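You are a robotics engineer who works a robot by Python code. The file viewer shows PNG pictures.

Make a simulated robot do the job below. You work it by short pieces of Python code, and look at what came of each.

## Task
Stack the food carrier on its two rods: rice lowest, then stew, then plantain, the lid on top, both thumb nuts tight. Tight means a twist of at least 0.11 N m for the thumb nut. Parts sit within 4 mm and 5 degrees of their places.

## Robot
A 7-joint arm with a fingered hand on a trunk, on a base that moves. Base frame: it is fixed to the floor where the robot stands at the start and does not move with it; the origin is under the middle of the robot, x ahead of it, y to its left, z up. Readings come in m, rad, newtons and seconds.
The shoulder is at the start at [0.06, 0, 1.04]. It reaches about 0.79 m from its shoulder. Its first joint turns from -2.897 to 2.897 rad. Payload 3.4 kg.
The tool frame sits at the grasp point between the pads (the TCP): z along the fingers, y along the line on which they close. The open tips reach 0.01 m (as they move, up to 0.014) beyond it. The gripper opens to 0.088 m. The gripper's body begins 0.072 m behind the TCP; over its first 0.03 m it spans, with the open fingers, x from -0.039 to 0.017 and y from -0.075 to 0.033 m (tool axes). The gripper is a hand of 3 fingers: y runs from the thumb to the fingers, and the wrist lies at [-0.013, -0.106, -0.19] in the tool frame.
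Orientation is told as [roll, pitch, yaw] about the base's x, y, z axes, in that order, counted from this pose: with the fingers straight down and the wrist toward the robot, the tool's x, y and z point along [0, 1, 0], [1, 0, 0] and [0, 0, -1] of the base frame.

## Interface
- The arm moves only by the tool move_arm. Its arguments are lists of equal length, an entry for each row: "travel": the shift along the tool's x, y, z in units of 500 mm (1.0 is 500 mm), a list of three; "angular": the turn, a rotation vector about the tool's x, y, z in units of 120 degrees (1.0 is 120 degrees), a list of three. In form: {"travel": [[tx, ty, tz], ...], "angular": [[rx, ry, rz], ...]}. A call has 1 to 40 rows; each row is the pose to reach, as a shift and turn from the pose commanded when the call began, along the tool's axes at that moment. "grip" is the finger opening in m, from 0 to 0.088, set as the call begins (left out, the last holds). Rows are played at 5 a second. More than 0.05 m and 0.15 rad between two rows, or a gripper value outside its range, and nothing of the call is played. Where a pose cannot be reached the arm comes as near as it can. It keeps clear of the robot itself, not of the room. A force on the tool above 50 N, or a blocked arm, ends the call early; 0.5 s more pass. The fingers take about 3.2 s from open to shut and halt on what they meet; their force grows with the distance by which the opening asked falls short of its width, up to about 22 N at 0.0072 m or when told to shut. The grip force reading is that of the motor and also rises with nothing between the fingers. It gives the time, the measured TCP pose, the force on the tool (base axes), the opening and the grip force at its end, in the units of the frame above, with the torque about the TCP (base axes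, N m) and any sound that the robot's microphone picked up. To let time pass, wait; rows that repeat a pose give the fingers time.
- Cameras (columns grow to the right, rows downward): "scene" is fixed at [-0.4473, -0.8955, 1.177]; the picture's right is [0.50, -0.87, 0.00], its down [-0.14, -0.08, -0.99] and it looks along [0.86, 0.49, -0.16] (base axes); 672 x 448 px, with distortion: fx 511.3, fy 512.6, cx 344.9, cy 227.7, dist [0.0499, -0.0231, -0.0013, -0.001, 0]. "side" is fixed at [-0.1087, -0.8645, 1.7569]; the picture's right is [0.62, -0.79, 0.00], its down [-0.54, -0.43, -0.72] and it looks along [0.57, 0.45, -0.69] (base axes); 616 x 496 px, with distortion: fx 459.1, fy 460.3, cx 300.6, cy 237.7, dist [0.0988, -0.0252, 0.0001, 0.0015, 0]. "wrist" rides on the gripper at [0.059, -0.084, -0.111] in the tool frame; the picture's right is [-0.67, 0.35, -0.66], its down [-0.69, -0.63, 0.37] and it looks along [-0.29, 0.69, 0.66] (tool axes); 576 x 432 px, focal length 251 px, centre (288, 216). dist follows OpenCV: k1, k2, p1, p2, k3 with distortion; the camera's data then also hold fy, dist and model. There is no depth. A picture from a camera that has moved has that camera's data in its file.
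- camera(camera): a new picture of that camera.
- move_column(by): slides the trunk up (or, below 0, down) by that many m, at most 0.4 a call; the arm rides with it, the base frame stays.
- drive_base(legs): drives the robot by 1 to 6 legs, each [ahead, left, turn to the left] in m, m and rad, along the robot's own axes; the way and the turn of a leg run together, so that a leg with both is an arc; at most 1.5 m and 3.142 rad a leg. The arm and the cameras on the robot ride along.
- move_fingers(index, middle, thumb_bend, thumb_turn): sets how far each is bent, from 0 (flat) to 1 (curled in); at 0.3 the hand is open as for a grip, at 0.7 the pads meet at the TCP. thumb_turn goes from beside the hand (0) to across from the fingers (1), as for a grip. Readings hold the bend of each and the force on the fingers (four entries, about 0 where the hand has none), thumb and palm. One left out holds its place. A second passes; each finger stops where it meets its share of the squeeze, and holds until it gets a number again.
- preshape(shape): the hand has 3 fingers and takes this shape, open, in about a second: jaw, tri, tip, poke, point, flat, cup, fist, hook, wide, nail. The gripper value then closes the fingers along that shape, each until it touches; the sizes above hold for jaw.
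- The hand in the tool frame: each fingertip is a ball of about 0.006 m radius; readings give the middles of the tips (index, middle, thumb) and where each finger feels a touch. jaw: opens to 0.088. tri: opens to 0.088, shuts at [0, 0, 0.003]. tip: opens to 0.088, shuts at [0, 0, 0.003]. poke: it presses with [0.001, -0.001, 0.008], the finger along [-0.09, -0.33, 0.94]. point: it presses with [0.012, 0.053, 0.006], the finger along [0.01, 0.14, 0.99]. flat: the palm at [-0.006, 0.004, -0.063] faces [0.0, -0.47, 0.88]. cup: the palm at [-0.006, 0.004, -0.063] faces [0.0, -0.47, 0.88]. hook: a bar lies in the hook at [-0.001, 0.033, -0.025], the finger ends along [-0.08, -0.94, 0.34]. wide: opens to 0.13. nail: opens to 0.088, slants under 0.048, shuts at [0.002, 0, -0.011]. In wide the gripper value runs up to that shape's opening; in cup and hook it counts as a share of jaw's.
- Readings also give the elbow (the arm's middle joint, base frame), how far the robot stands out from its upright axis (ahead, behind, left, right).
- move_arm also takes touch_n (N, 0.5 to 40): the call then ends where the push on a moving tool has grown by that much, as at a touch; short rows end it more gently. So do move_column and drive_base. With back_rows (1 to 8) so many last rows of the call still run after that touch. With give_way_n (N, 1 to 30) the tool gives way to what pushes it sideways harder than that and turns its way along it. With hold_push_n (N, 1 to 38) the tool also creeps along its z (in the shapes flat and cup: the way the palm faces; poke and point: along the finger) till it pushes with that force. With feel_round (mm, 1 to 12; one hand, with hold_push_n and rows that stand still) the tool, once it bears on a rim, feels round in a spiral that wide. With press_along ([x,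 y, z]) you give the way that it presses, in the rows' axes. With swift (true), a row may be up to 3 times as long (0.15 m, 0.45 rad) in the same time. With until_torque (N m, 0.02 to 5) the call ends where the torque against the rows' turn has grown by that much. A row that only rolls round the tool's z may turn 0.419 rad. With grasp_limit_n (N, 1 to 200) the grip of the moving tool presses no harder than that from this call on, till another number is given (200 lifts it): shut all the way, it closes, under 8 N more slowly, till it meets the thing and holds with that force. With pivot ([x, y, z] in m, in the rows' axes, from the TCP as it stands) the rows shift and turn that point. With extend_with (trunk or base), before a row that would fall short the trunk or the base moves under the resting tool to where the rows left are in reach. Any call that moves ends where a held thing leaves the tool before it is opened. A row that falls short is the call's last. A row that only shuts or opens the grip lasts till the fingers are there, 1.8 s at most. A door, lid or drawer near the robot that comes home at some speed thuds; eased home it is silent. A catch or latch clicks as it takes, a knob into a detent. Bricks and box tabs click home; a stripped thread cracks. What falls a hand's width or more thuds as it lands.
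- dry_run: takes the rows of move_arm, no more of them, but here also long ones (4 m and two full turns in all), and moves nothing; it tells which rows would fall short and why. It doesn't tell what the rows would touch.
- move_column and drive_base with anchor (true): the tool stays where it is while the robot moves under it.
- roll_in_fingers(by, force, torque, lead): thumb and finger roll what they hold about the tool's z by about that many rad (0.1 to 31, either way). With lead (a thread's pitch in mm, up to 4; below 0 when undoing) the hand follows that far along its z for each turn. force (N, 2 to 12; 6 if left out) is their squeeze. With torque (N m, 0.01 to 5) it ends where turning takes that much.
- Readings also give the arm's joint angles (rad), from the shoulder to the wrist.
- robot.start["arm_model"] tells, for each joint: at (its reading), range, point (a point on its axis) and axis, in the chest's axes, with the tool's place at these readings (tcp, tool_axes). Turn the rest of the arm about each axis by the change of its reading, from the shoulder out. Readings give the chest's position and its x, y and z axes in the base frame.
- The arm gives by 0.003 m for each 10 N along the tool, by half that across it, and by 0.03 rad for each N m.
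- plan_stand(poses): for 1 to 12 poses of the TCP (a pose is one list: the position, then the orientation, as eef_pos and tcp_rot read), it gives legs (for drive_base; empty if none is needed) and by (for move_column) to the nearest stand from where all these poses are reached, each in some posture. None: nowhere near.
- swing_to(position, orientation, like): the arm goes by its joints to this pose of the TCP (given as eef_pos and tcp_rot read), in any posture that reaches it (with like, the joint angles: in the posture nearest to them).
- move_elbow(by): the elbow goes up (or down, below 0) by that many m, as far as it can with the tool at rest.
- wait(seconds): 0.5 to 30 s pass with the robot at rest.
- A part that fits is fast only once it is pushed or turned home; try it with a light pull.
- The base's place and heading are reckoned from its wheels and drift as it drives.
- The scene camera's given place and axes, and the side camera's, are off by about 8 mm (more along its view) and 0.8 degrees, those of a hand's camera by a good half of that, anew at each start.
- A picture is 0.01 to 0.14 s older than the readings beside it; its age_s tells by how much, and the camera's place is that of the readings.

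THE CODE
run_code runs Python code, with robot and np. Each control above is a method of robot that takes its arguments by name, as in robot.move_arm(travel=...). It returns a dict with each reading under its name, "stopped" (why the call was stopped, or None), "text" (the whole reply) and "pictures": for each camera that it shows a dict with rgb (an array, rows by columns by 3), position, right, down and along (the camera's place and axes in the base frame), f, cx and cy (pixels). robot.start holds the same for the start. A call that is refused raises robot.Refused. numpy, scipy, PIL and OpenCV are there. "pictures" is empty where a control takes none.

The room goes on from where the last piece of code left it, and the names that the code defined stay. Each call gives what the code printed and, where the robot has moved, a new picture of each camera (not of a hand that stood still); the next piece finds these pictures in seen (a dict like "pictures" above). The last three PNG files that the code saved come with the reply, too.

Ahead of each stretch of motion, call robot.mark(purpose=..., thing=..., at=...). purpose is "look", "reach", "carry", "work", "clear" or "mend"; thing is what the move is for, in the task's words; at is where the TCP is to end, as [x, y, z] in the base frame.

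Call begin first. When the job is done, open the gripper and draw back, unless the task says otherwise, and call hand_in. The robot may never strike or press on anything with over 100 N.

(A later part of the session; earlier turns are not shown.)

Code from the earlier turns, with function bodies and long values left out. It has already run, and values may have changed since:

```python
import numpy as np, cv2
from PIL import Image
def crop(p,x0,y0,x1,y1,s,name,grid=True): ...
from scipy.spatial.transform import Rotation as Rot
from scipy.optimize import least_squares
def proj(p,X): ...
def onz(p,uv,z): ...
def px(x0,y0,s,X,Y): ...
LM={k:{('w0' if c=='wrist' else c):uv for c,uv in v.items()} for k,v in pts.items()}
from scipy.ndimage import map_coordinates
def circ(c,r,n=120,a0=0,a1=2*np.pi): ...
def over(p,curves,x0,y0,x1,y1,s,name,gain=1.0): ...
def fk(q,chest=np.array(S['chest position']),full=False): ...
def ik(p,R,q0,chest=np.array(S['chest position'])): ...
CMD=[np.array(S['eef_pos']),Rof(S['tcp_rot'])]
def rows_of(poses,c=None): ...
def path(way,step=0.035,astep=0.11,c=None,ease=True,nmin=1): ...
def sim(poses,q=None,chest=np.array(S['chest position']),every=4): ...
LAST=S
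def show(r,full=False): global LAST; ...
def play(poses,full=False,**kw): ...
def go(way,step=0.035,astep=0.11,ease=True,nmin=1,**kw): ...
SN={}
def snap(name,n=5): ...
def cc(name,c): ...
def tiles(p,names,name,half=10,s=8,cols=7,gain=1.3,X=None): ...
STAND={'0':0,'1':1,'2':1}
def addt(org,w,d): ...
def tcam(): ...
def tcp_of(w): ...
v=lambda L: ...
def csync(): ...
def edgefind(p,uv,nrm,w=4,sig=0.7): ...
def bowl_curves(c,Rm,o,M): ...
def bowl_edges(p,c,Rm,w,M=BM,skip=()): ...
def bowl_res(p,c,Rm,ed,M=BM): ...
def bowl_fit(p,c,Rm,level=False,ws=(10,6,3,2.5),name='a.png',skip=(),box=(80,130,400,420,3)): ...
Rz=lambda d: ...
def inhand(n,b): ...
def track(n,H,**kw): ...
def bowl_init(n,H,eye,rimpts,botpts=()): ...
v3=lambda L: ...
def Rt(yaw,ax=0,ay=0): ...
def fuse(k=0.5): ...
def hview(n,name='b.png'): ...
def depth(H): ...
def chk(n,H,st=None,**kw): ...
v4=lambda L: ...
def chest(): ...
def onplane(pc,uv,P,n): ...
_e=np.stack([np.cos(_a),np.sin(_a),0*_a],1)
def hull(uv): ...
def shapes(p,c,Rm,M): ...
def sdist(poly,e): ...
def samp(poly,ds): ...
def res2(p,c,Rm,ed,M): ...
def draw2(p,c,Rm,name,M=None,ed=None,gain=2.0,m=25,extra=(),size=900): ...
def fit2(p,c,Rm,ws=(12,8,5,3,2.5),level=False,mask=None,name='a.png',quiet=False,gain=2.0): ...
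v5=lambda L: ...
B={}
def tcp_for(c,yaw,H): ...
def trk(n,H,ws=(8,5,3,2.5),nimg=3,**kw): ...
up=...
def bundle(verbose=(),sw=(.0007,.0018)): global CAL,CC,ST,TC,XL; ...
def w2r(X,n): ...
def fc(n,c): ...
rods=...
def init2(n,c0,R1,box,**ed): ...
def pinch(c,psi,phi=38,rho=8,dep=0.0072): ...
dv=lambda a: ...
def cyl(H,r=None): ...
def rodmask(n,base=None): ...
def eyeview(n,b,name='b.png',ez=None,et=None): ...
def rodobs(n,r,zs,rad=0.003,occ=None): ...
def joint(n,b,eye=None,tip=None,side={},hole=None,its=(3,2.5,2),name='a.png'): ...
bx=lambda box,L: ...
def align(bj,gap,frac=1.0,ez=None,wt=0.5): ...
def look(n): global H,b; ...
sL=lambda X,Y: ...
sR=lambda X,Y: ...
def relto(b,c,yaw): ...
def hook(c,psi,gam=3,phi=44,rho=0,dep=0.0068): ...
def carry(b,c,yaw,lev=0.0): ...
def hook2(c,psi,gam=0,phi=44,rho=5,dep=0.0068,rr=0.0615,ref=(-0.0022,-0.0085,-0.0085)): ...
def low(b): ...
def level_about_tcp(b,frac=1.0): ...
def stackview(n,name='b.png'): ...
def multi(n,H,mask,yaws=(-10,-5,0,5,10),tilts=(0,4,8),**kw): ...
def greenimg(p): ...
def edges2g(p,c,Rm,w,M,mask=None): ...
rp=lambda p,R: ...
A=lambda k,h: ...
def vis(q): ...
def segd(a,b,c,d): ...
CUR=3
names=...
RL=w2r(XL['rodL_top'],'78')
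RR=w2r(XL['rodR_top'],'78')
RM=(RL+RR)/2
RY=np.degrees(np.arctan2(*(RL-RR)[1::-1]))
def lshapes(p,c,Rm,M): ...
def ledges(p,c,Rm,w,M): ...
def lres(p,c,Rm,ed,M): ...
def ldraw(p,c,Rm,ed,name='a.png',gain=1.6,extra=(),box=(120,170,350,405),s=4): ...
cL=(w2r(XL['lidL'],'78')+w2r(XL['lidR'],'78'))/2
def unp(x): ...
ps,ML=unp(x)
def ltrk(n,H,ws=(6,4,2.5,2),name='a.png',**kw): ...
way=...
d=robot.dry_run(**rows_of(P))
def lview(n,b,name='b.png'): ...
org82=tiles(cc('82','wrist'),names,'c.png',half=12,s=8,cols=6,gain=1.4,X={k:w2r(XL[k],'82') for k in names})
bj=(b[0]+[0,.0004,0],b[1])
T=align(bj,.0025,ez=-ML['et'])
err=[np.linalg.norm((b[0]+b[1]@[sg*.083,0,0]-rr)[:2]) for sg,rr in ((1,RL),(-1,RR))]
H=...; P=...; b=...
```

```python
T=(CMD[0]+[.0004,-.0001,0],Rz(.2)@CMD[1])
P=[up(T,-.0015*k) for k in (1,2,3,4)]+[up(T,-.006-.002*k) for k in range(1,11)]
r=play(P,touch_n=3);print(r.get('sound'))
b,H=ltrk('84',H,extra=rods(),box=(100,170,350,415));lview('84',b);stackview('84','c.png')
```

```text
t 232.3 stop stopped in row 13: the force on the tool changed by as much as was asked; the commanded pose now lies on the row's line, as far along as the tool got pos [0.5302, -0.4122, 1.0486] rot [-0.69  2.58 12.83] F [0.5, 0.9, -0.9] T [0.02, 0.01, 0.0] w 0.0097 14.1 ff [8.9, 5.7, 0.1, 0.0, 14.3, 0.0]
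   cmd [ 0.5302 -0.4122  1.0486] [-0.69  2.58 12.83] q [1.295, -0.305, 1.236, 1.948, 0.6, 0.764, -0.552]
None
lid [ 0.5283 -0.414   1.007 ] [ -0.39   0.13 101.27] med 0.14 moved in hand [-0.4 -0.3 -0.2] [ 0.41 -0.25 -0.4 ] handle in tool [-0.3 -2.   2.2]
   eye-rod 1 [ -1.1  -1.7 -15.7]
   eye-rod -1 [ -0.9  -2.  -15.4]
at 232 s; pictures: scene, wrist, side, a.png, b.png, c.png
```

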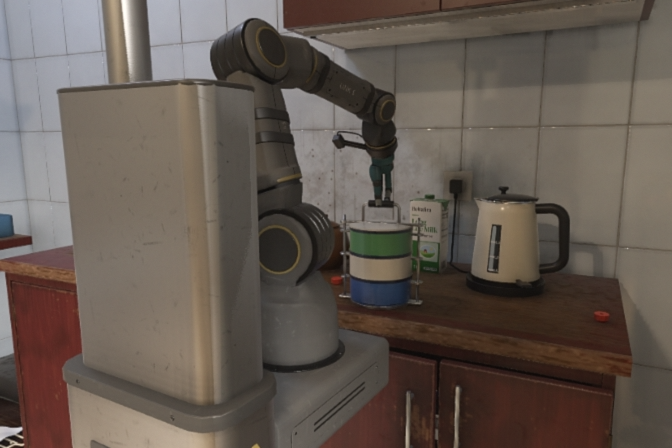

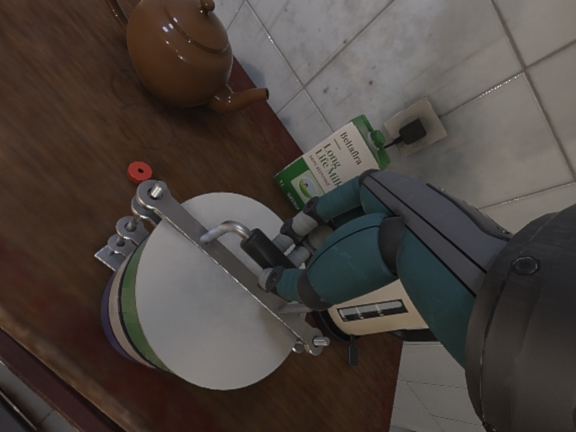

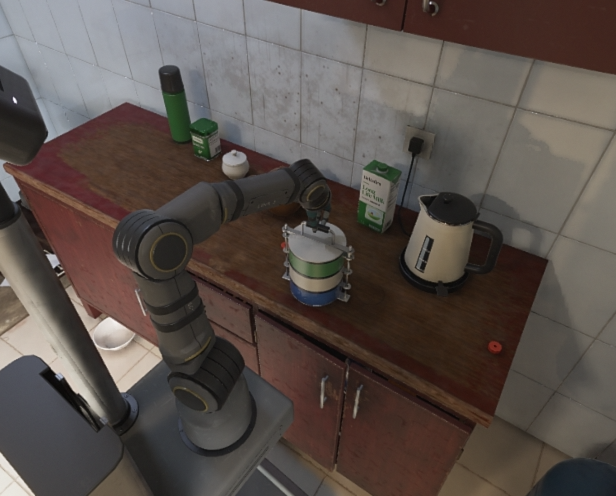

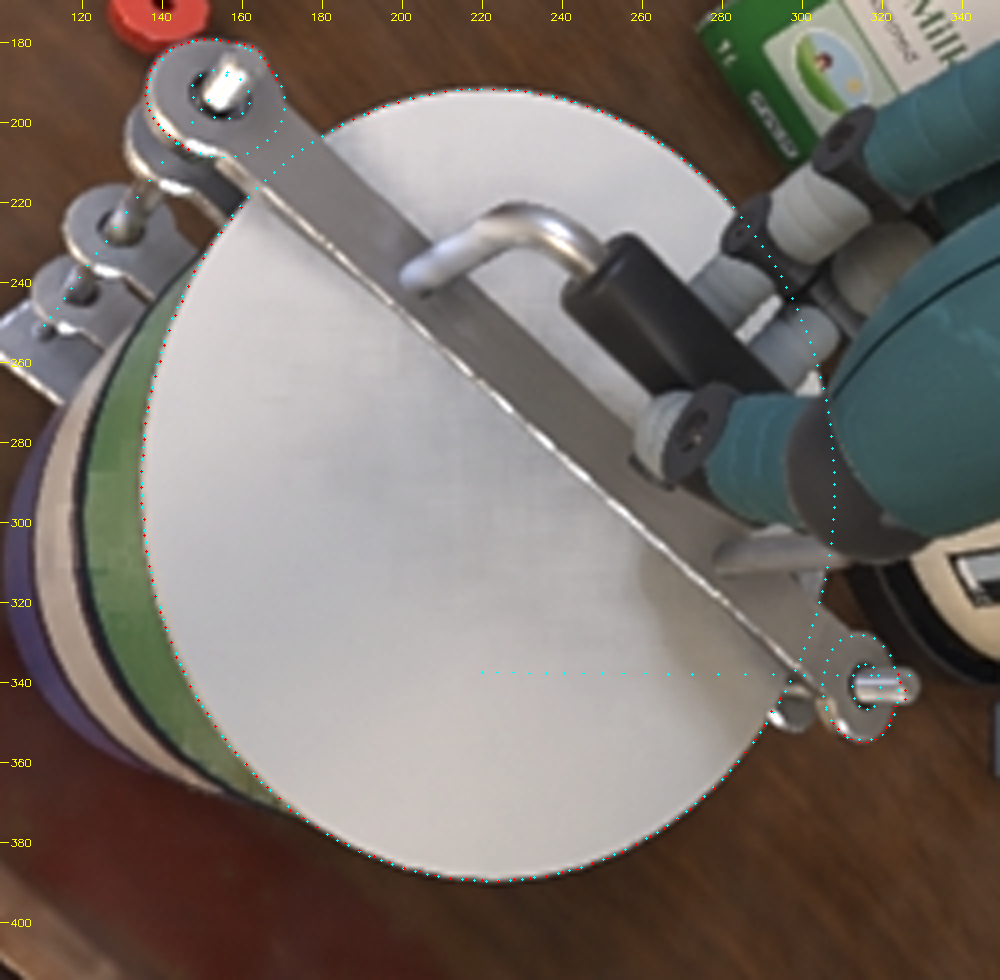

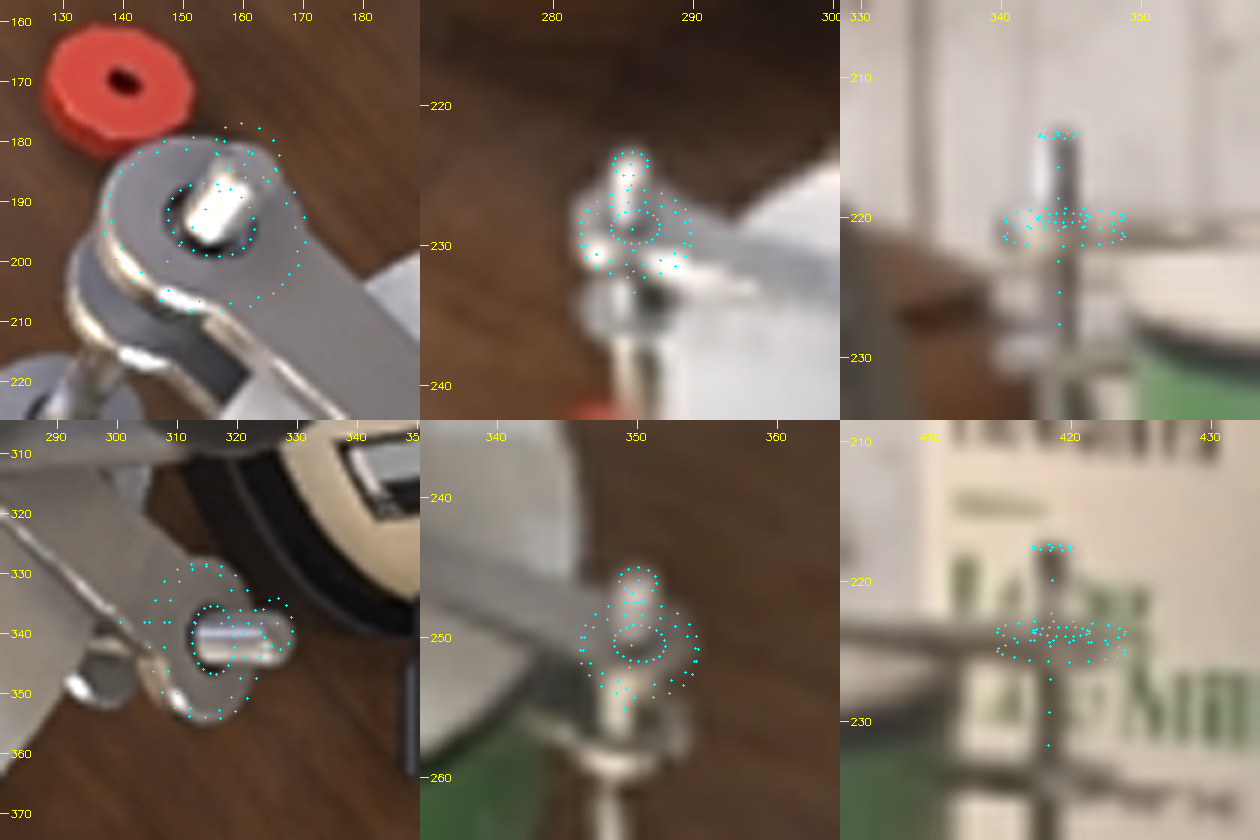

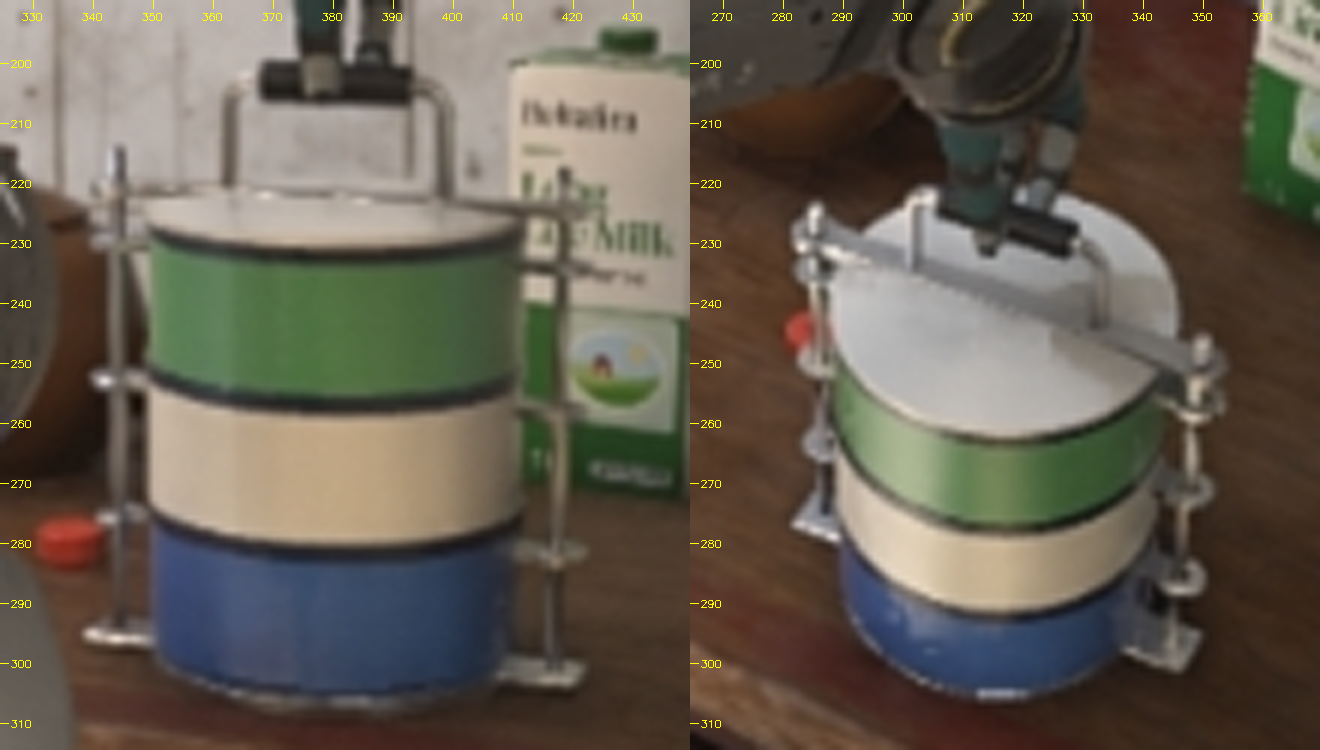

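```python
snap('85',12);STAND['85']=CUR
cB=np.r_[RM[:2]+[.001,0],0]
cv=[circ(cB+[0,0,.9978],.0688,120),circ(cB+[0,0,.9914],.0688,120),circ(np.r_[RM[:2],1.0014],.0691,120)]
a=[crop(np.clip(SN[n]['scene']['rgb']*1.5,0,255),336,208,428,240,14,None) for n in ('77','85')]+[over(fc('85','scene'),cv,336,208,428,240,14,None,1.5)]
Image.fromarray(np.vstack(a)).save('a.png')
for n in ('77','78','85'): print(n,SN[n]['scene']['rgb'][224:237,374:388].mean((1,2)).round(0))
print([proj(fc('85','scene'),c)[:,1].max().round(2) for c in cv])
print('on counter',SN['77']['scene']['rgb'][320:331,512:524].mean((1,2)).round(0),[proj(fc('85','scene'),circ(np.r_[cL[:2],z],rr,120))[:,1].max().round(2) for z,rr in((.8374,.0691),(.8354,.0691),(.8325,.0645))])
w=cc('85','wrist')
Image.fromarray(np.hstack([crop(np.clip(w['rgb']*1.4,0,255),135,168,180,213,13,None),crop(np.clip(w['rgb']*1.6,0,255),292,318,337,363,13,None)])).save('b.png')
crop(np.clip(SN['57']['wrist']['rgb']*1.6,0,255),220,335,310,432,9,'c.png')
```

```text
77 [38. 37. 34. 46. 76. 86. 79. 40. 29. 34. 52. 61. 60.]
78 [39. 38. 36. 47. 78. 88. 80. 41. 29. 34. 53. 61. 60.]
85 [126. 128. 131. 133. 133. 126. 111.  62.  31.  32.  52.  62.  61.]
[np.float64(231.48), np.float64(234.59), np.float64(229.83)]
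on counter [125. 124. 124. 124. 118.  81.  50.  27.  28.  31.  31.] [np.float64(325.24), np.float64(326.26), np.float64(326.85)]
at 232 s; pictures: a.png, b.png, c.png
```

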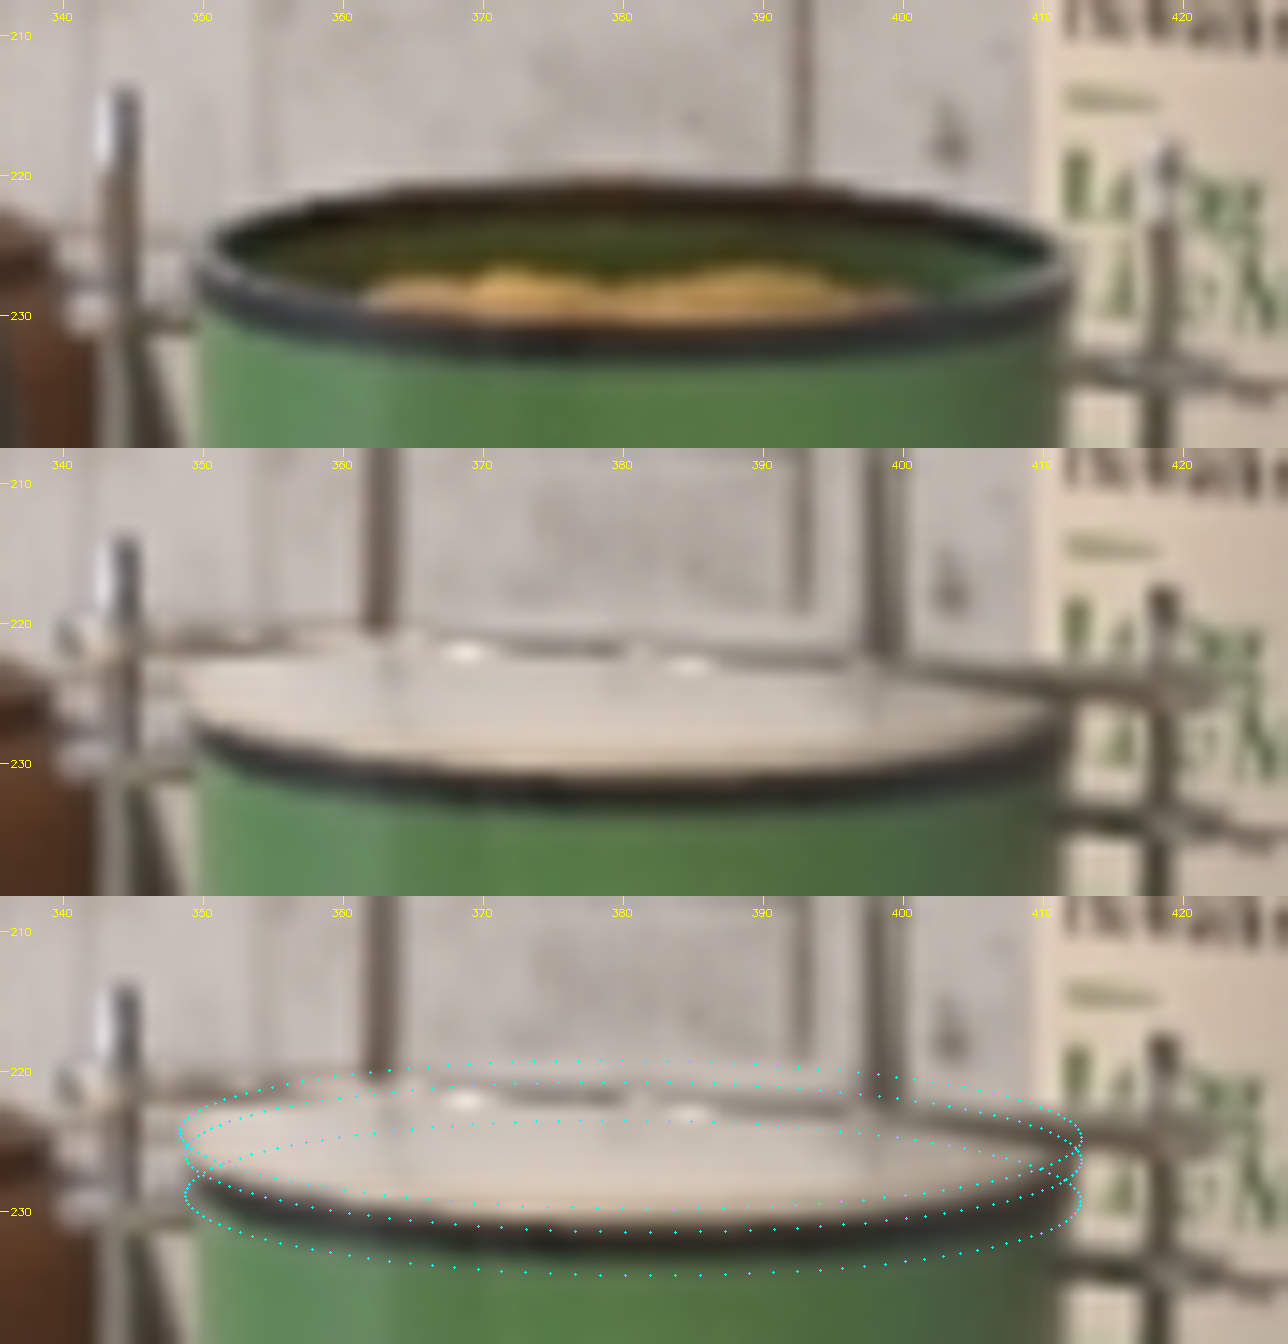

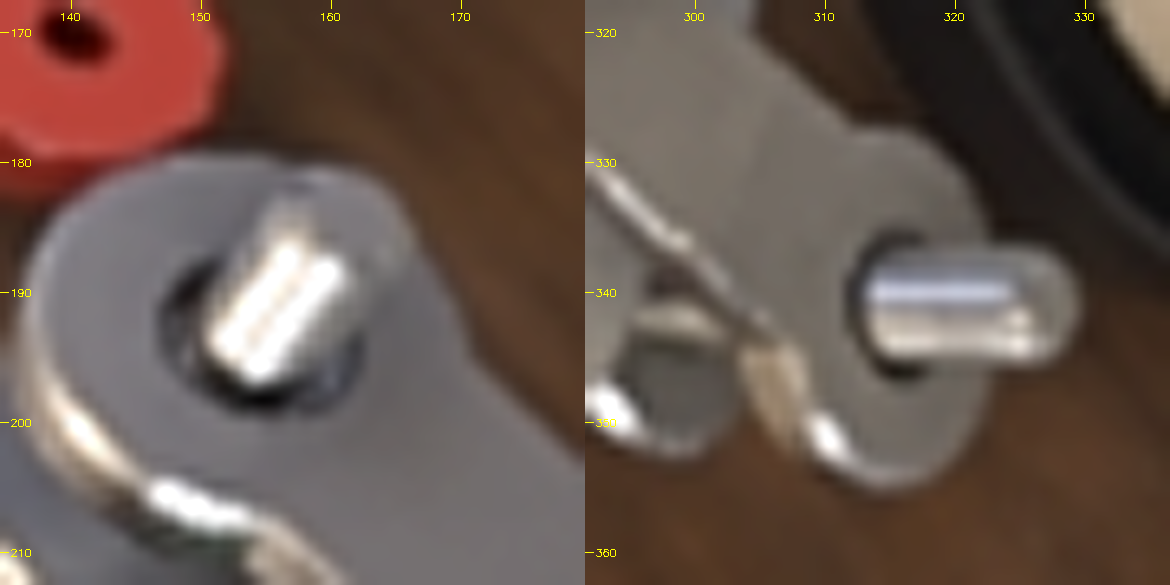

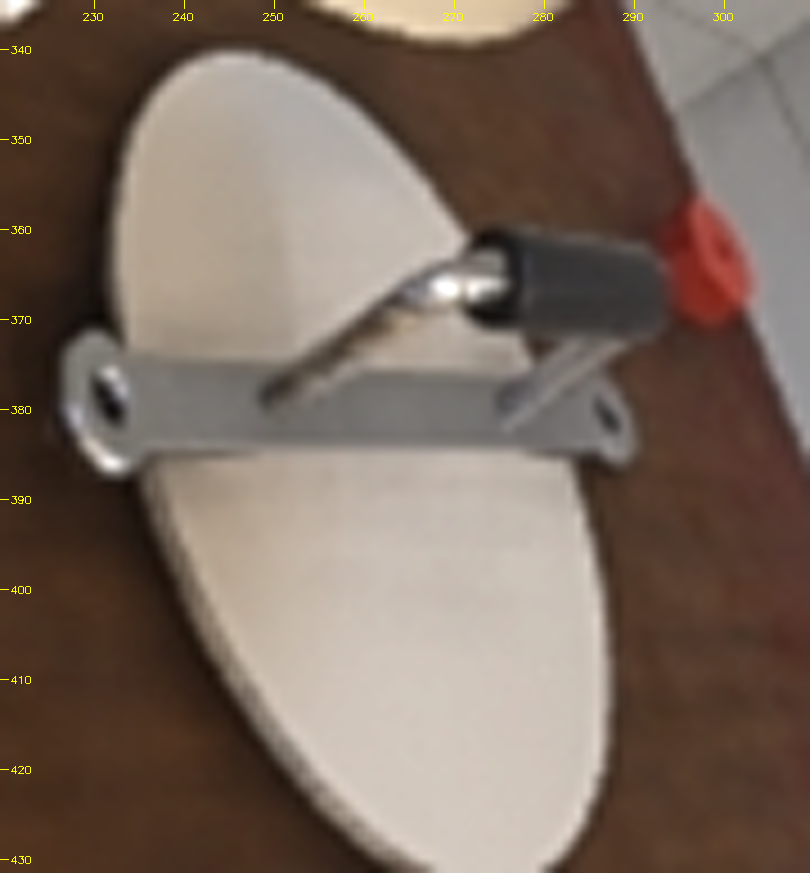

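```python
LM['rodL_top']['w85']=px(135,168,13,338,228);LM['rodR_top']['w85']=px(292,318,13,1045-585,304);LM['nut1']['w85']=px(135,168,13,76,38)
N1=w2r(XL['nut1'],'85');print(N1)
Tup=(CMD[0]+[0,0,.035],CMD[1]);Tn=(np.r_[N1[:2],0.875],Rt(-32))
way=[Tup,([0.565,-0.335,1.085],Rt(-12)),([0.592,-0.266,1.0],Rt(-30)),Tn]
P=path(way,.03,.1);d=robot.dry_run(**rows_of(P+[up(Tn,-.031)]));print(len(P),d['text']);sim(P+[up(Tn,-.031)],chest=chest(),every=3)
# clearance of hand/wrist/forearm to left rod and handle
q=np.array(LAST['joint angles']);obs=np.array([RL,RL-[0,0,.05],RM+[0,0,.033],RM+dv(RY)*.04+[0,0,.03]])
for p,R in P:
    q,e=ik(p,R,q,chest());js=fk(q,chest(),True)[2];pts=np.vstack([np.linspace(js[3],js[5],20),np.linspace(js[5],p+R@[-.011,-.02,-.085],10)])
    print(np.linalg.norm(pts[:,None]-obs[None],axis=2).min().round(3),end=' ')
```

```text
[ 0.5939 -0.2601  0.8462]
16 every row is in reach
fingertips at the last pose, as now bent (base frame): [[0.604, -0.258, 0.841], [0.597, -0.272, 0.841], [0.582, -0.25, 0.841]]
0 [ 0.5302 -0.4122  1.0584] [ 1.28 -0.32  1.2   1.93  0.6   0.79 -0.55] 0.0 elbow [ 0.13 -0.4   1.29]
3 [ 0.5395 -0.3921  1.0846] [ 1.36 -0.46  1.26  1.84  0.61  0.86 -0.31] 0.0 elbow [ 0.13 -0.36  1.28]
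6 [ 0.5683 -0.3271  1.0833] [ 1.56 -0.76  1.45  1.62  0.66  0.98  0.15] 0.0 elbow [ 0.15 -0.3   1.23]
9 [ 0.5898 -0.2719  1.0204] [ 1.69 -1.02  1.58  1.46  0.72  1.04  0.52] 0.0 elbow [ 0.18 -0.26  1.18]
12 [ 0.5935 -0.2613  0.9336] [ 1.7  -1.18  1.69  1.51  0.8   0.94  0.65] 0.0 elbow [ 0.18 -0.24  1.14]
15 [ 0.5939 -0.2601  0.875 ] [ 1.71 -1.27  1.78  1.53  0.85  0.85  0.7 ] 0.0 elbow [ 0.19 -0.23  1.11]
16 [ 0.5939 -0.2601  0.844 ] [ 1.73 -1.32  1.82  1.54  0.89  0.79  0.71] 0.0 elbow [ 0.19 -0.23  1.1 ]
0.094 0.113 0.118 0.118 0.121 0.123 0.128 0.125 0.123 0.117 0.104 0.094 0.091 0.091 0.092 0.092
at 232 s; pictures: scene, wrist, side
```

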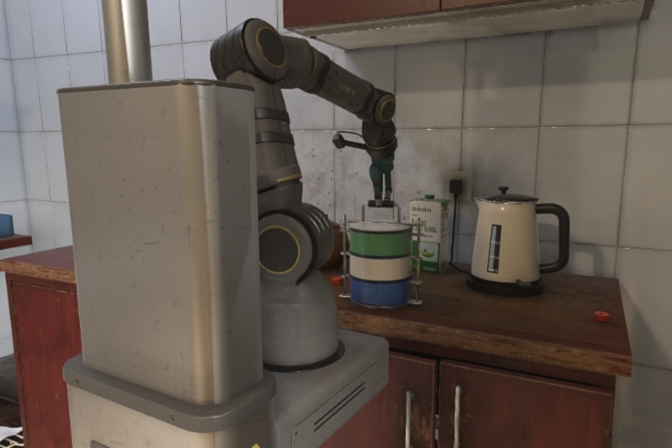

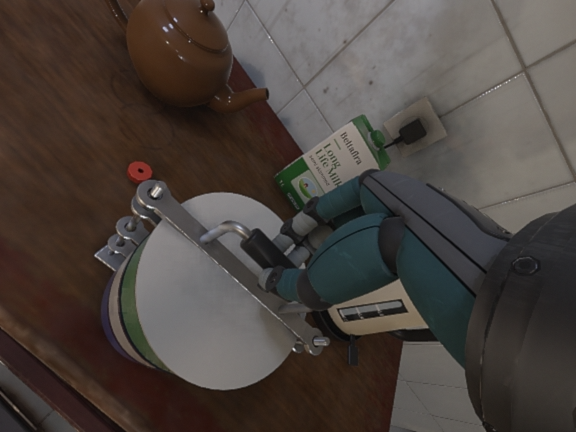

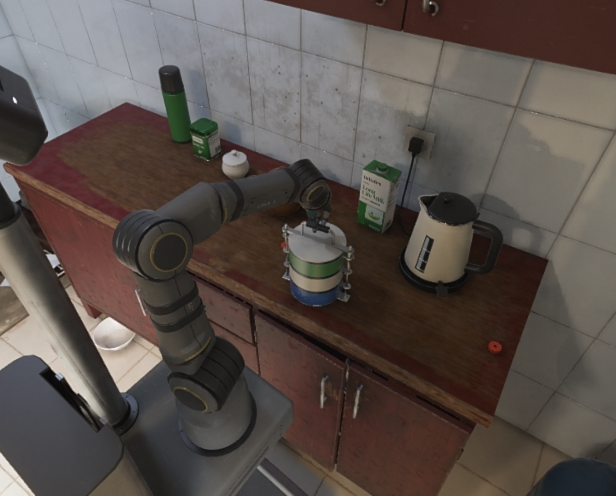

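```python
robot.mark(purpose='clear',thing='lid',at=Tup[0].tolist())
r=play([tuple(CMD)]*4+path([Tup],.012),grip=0.036)
snap('86',6);STAND['86']=CUR
bl,_=ltrk('86',inhand('86',B['84']),extra=rods(),box=(90,180,340,425),name='c.png')
robot.mark(purpose='reach',thing='thumb nut',at=[float(N1[0]),float(N1[1]),0.844])
r=robot.preshape(shape='tip');show(r);print(r['fingertips'])
r=go(way[1:],step=.03,astep=.1,grip=0.044);print(r['shape'],r['fingertips'])
snap('87',6);STAND['87']=CUR
w=cc('87','wrist');p,R=tcp_of(SN['87']['wrist'])
over(w,[[N1],circ(N1,.013,40)]+[[p+R@np.array(t)] for t in r['fingertips']],190,200,340,340,7,'a.png',1.6)
crop(np.clip(SN['60']['wrist']['rgb']*1.6,0,255),0,100,60,170,12,'b.png')
```

```text
t 235.8 stop None pos [0.5312, -0.4119, 1.083] rot [-0.74  2.52 12.72] F [0.2, -0.3, 0.0] T [-0.01, -0.01, 0.0] w 0.0349 0.2 ff [0.0, 0.1, 0.0, 0.0, 0.0, 0.0]
   cmd [ 0.5302 -0.4122  1.0836] [-0.69  2.58 12.83] q [1.274, -0.325, 1.176, 1.854, 0.579, 0.874, -0.52]
lid [ 0.5276 -0.4122  1.0082] [ -0.26  -0.04 101.42] med 0.1 moved in hand [ 2.  -0.3 -1.2] [ 0.12  0.16 -0.16] handle in tool [ 0.7 -0.5 37. ]
t 236.7 stop None pos [0.5314, -0.412, 1.083] rot [-0.8   2.52 12.72] F [0.3, 0.8, 0.1] T [-0.03, -0.04, -0.02] w 0.0758 0.1 ff [0.0, 0.0, 0.1, 0.0, 0.0, 0.0]
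   cmd [ 0.5302 -0.4122  1.0836] [-0.69  2.58 12.83] q [1.276, -0.323, 1.178, 1.854, 0.578, 0.876, -0.518]
[[0.0002, 0.0496, 0.0024], [-0.0067, -0.0032, -0.0372], [-0.0002, -0.0488, 0.0011]]
t 240.3 stop None pos [0.5941, -0.2589, 0.874] rot [  0.11   0.   -31.86] F [0.2, 0.2, -0.2] T [0.04, -0.04, 0.01] w 0.043 0.1 ff [0.0, 0.0, 0.0, 0.0, 0.0, 0.1]
   cmd [ 0.5939 -0.2601  0.875 ] [  0.   0. -32.] q [1.716, -1.239, 1.808, 1.525, 0.805, 0.829, 0.724]
tip [[-0.0005, 0.0282, 0.0031], [-0.0076, -0.0038, -0.0403], [0.0001, -0.0278, 0.0022]]
at 240 s; pictures: scene, wrist, side, c.png, a.png, b.png
```

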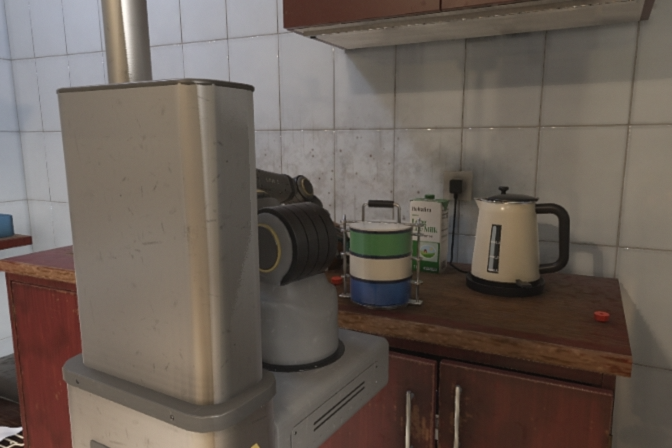

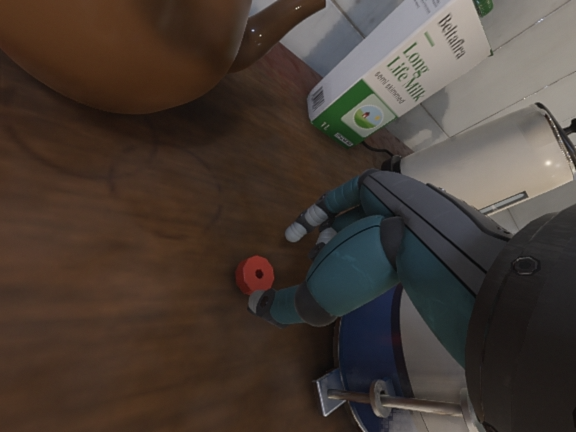

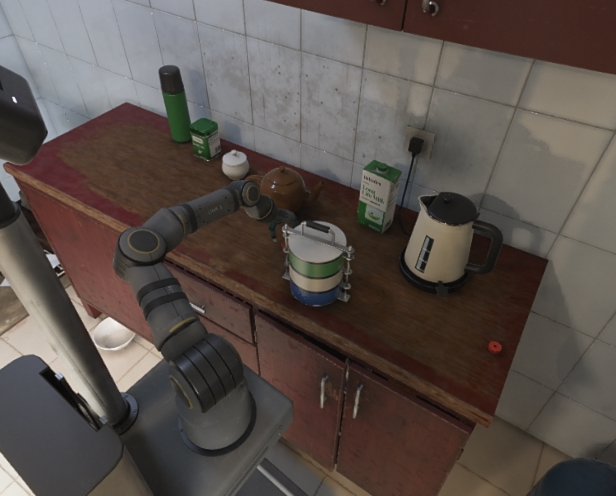

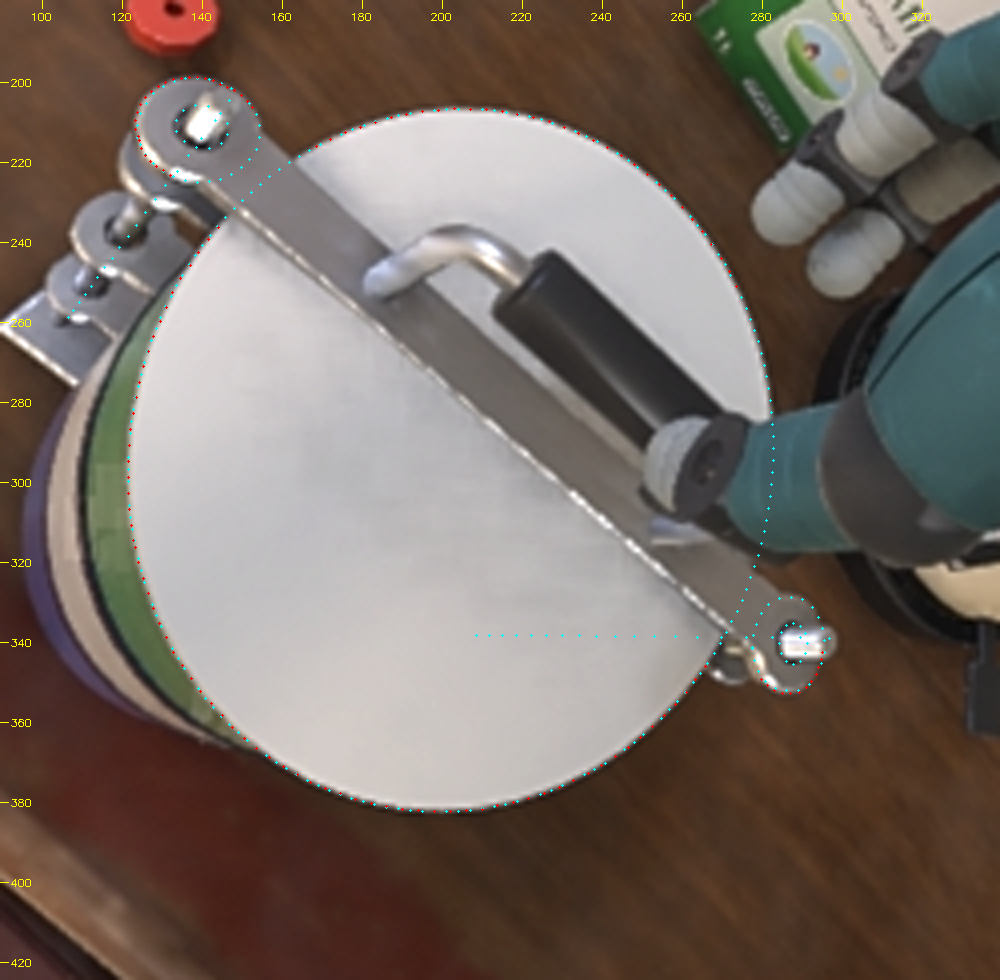

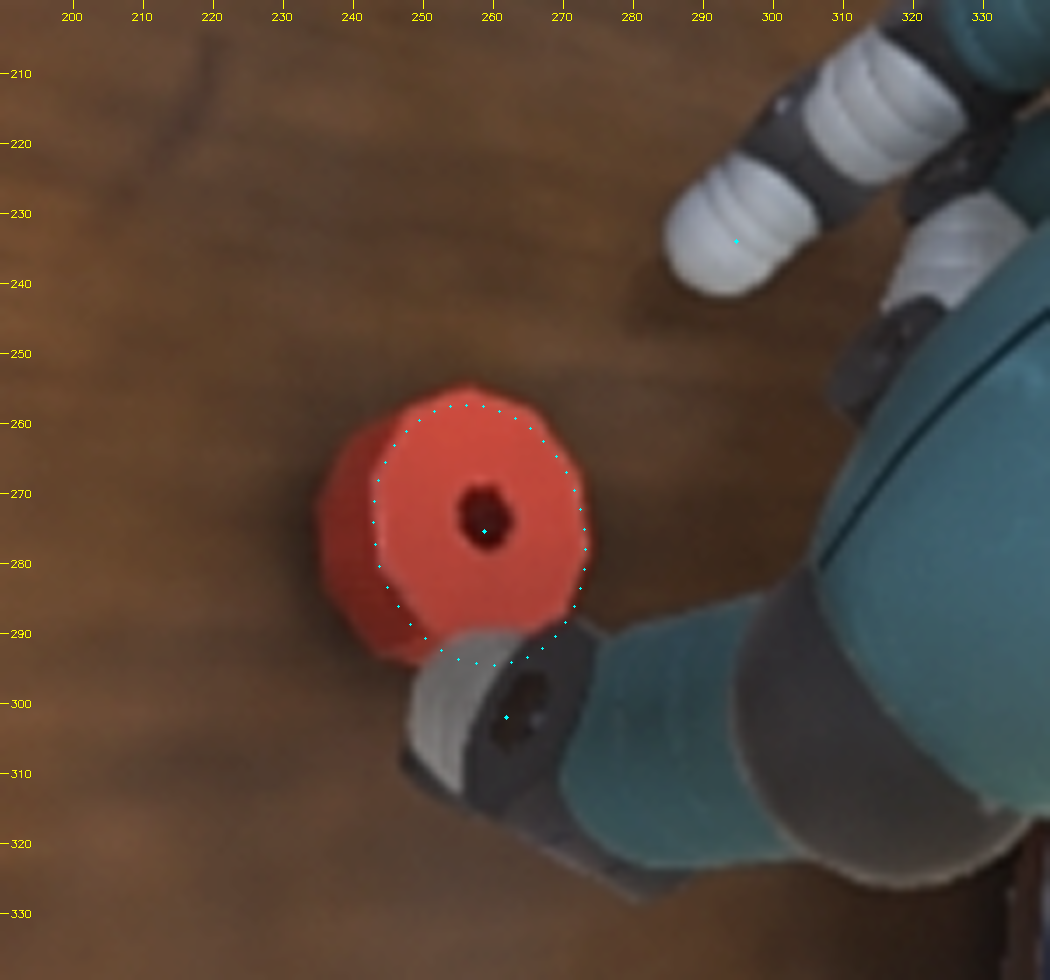

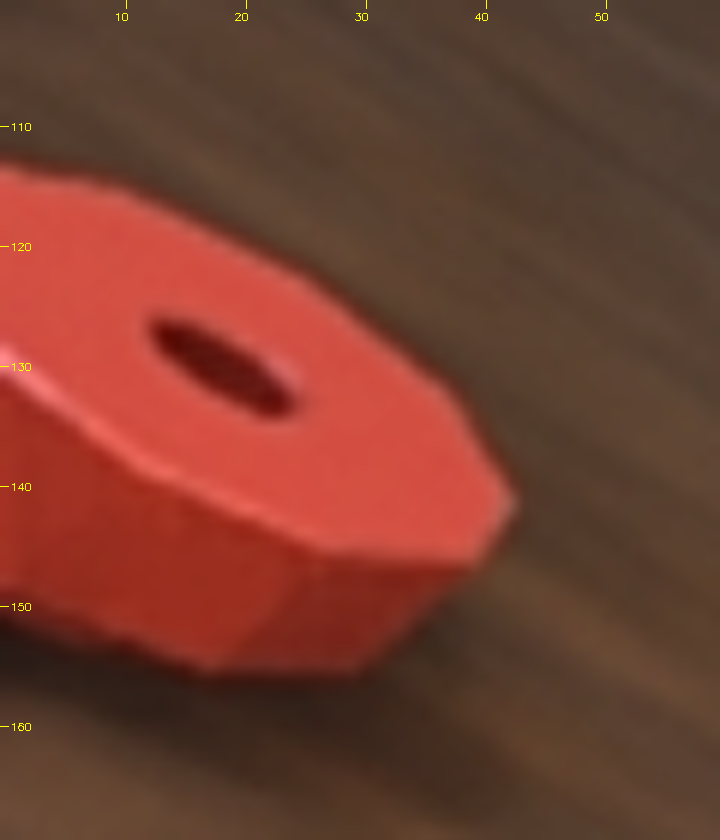

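```python
MN=dict(R=.0135,h=.011,rb=.003)
a12=np.arange(12)*np.pi/6+np.pi/12
def nshape(p,c,Rm,M):
    v=np.c_[np.cos(a12),np.sin(a12),0*a12]*M['R']
    W=lambda P:proj(p,c+P@Rm.T)
    return dict(sil=hull(W(np.vstack([v,v-[0,0,M['h']]]))),top=hull(W(v)),bore=hull(W(_e[::6]*M['rb'])))
def redmask(p):
    a=p['rgb'].astype(np.float32)+1; return (a[...,0]/(a[...,1]+a[...,2])*2>2.05)
def nedges(p,c,Rm,w,M):
    sh=nshape(p,c,Rm,M);res={};a=p['rgb'].astype(np.float32)+1;rd=a[...,0]/(a[...,1]+a[...,2])*2
    at=lambda uv:map_coordinates(rd,uv[:,::-1].T,order=1,mode='nearest')
    for k,poly in sh.items():
        uv,n=samp(poly,1.5); ok=np.ones(len(uv),bool)
        if k=='top': ok&=sdist(sh['sil'],uv)<-3
        if not ok.any(): continue
        e,s=edgefind(p,uv[ok],n[ok],min(w,2.5) if k=='bore' else w); n=n[ok]
        g=(s>2.5)&((at(e-n*2)>2) if k!='bore' else True)&((at(e+n*2)>2) if k!='sil' else (at(e+n*2.5)<2.1))
        if THM is not None: g&=sdist(THM,e)>1.5
        res[k]=e[g]
    return res
def nres(p,c,Rm,ed,M):
    sh=nshape(p,c,Rm,M); return np.concatenate([sdist(sh[k],e) for k,e in ed.items() if len(e)])
def ndraw(p,c,Rm,ed={},name='a.png',extra=(),h=42,s=11,gain=1.6):
    u=proj(p,c-Rm[:,2]*.008).round().astype(int);box=np.r_[u-h,u+h]
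    im=over(p,[np.array(x) for x in extra],*box,s,None,gain)
    for k,poly in nshape(p,c,Rm,MN).items():
        for u in (samp(poly,1.5)[0]-box[:2]+.5)*s: cv2.circle(im,tuple(map(int,u.round())),1,(0,255,255),-1)
    for k,e in ed.items():
        for u in (e-box[:2]+.5)*s: cv2.circle(im,tuple(map(int,u.round())),1,(255,255,0),-1)
    if name: Image.fromarray(im).save(name);print('   box',box[:2],s)
    return im
def thm(n):
    p,R=tcp_of(SN[n]['wrist']);t=np.array(SN[n]['r']['fingertips'][2]);u=proj(cc(n,'wrist'),p+R@t);u2=proj(cc(n,'wrist'),p+R@(t+[0,-.008,-.02]))
    return hull(np.vstack([u+_e[::12,:2]*15,u2+_e[::12,:2]*20]))
THM=thm('87');w=cc('87','wrist');c0=onz(w,px(190,200,7,486,517),N1[2]);print(c0)
best=None
for ph in (0,10,20):
    x=np.r_[c0[:2],np.radians(ph),MN['R'],MN['h'],MN['rb']]
    U=lambda x:(np.r_[x[:2],N1[2]],Rz(np.degrees(x[2])));Mx=lambda x:dict(R=x[3],h=x[4],rb=x[5])
    for wd in (3,2,1.5):
        ed=nedges(w,*U(x),wd,Mx(x));s=least_squares(lambda x:nres(w,*U(x),ed,Mx(x)),x,x_scale=[.001,.001,.1,.001,.001,.001],loss='cauchy',f_scale=.4);x=s.x
    print(x,np.degrees(x[2]),s.cost,len(s.fun))
    if best is None or s.cost<best[0]: best=(s.cost,x,ed)
_,x,ed=best;MN=Mx(x);bn=U(x);ndraw(w,*bn,ed);HN=inhand('87',bn);print(HN[0])
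```

```text
[ 0.5954 -0.2604  0.8462]
[ 0.5953 -0.2602  0.1496  0.0135  0.0101  0.0031] 8.569636894675247 1.9379122647429299 105
[ 0.5953 -0.2602  0.148   0.0135  0.0101  0.0031] 8.477084814574424 1.886007766746101 105
[ 0.5953 -0.2602  0.1498  0.0136  0.0101  0.0031] 8.58350320033045 1.8971736269865855 105
   box [210 234] 11
[-0.0029  0.002   0.0303]
at 240 s; pictures: a.png
```

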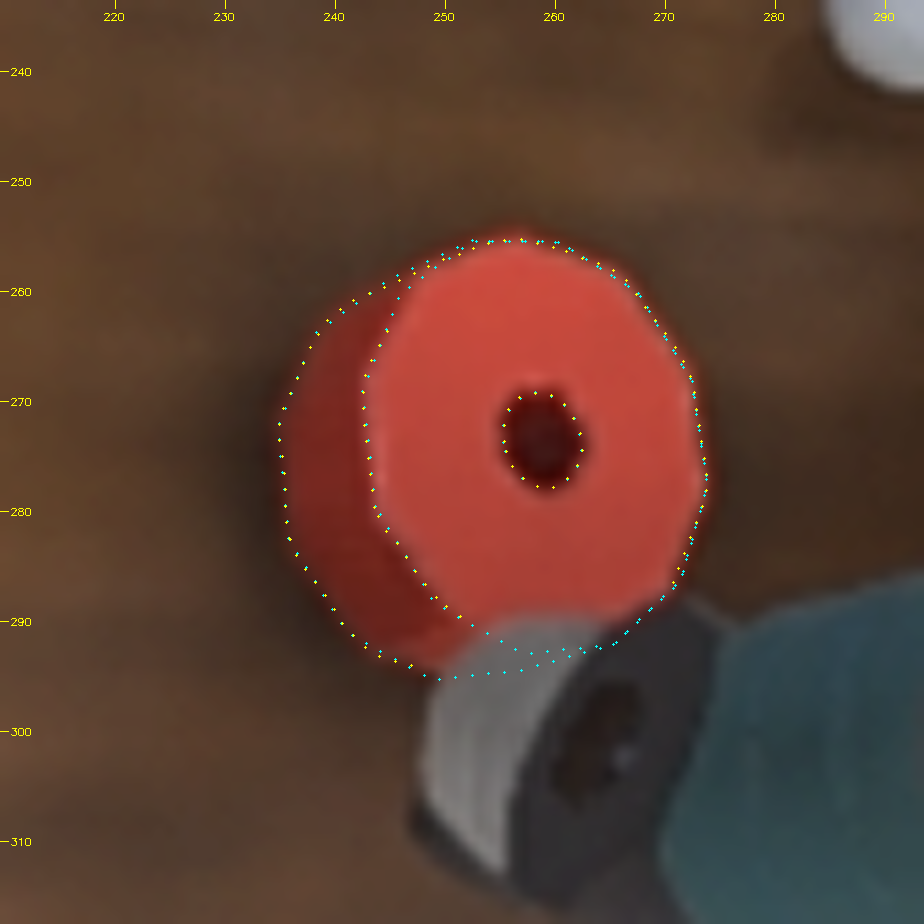

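```python
T=(CMD[0]+CMD[1]@np.array([-.0022,.0014,.0313]),Rt(-24));print(T[0])
robot.mark(purpose='reach',thing='thumb nut',at=T[0].tolist())
r=go([T],step=.008,astep=.05,grip=0.04)
def ntrk(n,H,ws=(4,3,2,1.5),name='a.png',level=False,**kw):
    global THM
    if n not in SN: snap(n,6);STAND[n]=CUR
    THM=thm(n);p,R=tcp_of(SN[n]['wrist']);w=cc(n,'wrist');c,Rm=p+R@H[0],R@H[1]
    mk=np.array([1,1,1,0,0,1]) if level else np.ones(6)
    for wd in ws:
        ed=nedges(w,c,Rm,wd,MN)
        s=least_squares(lambda x:np.r_[nres(w,c+x[:3],Rot.from_rotvec((x*mk)[3:]).as_matrix()@Rm,ed,MN),x*[100,100,100,1,1,1]],np.zeros(6),loss='cauchy',f_scale=wd/5,x_scale=[.001]*3+[.05]*3,max_nfev=30)
        c=c+s.x[:3];Rm=Rot.from_rotvec((s.x*mk)[3:]).as_matrix()@Rm
    H1=inhand(n,(c,Rm));B[n]=(c,Rm)
    print('nut',c,'axis deg',np.degrees(Rm[:2,2]).round(1),'yaw',np.degrees(np.arctan2(Rm[1,0],Rm[0,0])).round(1),'med',np.sqrt(np.median(s.fun**2)).round(2),len(s.fun),'top in tool',(H1[0]*1000).round(1),'mid',((H1[0]-H1[1][:,2]*.005)*1000).round(1),'tips',(np.array(SN[n]['r']['fingertips'])[[0,2]]*1000).tolist())
    if name: ndraw(w,c,Rm,ed,name,**kw)
    return (c,Rm),H1
b,H=ntrk('88',(np.array([-.0002,0,-.002]),CMD[1].T@bn[1]),level=True,name='b.png')
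if abs(H[0][0])<.0016 and abs(H[0][2]+.002)<.003:
    r=play([tuple(CMD)],grip=0.0,grasp_limit_n=9);print(r['fingertips'],r.get('touch'))
    b,H=ntrk('89',H)
```

```text
[ 0.594  -0.2627  0.8437]
t 241.9 stop None pos [0.5928, -0.2607, 0.845] rot [  0.11   0.11 -23.72] F [0.2, 0.2, 0.5] T [0.0, 0.02, -0.03] w 0.04 0.0 ff [0.1, 0.0, 0.0, 0.0, 0.0, 0.0]
   cmd [ 0.594  -0.2627  0.8437] [  0.   0. -24.] q [1.733, -1.201, 1.913, 1.607, 0.862, 0.649, 0.541]
nut [ 0.5937 -0.2608  0.8454] axis deg [ 0.1 -0.2] yaw 11.5 med 0.2 136 top in tool [-0.  0. -1.] mid [-0.  0.  4.] tips [[-0.5, 25.8, 2.7], [-0.3, -27.0, 1.6]]
   box [234 223] 11
t 243.6 stop None pos [0.5927, -0.2608, 0.8449] rot [  0.11   0.11 -23.72] F [-0.2, -0.5, -0.6] T [0.01, 0.01, 0.02] w 0.0218 8.3 ff [6.5, 0.0, 0.0, 0.0, 6.7, 0.0]
   cmd [ 0.594  -0.2627  0.8437] [  0.   0. -24.] q [1.731, -1.203, 1.913, 1.607, 0.862, 0.648, 0.541]
[[-0.0006, 0.0174, 0.0023], [-0.0063, -0.0031, -0.0447], [-0.0002, -0.0174, 0.0018]] [[-0.0017, 0.0123, 0.0024], None, [0.0009, -0.0133, 0.0023]]
nut [ 0.5944 -0.2616  0.8447] axis deg [-0.3 -0.7] yaw 8.4 med 0.14 101 top in tool [-0.4  1.  -0.4] mid [-0.3  1.   4.6] tips [[-0.6, 17.4, 2.3], [-0.2, -17.4, 1.8]]
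   box [234 223] 11
at 244 s; pictures: scene, wrist, side, b.png, a.png
```

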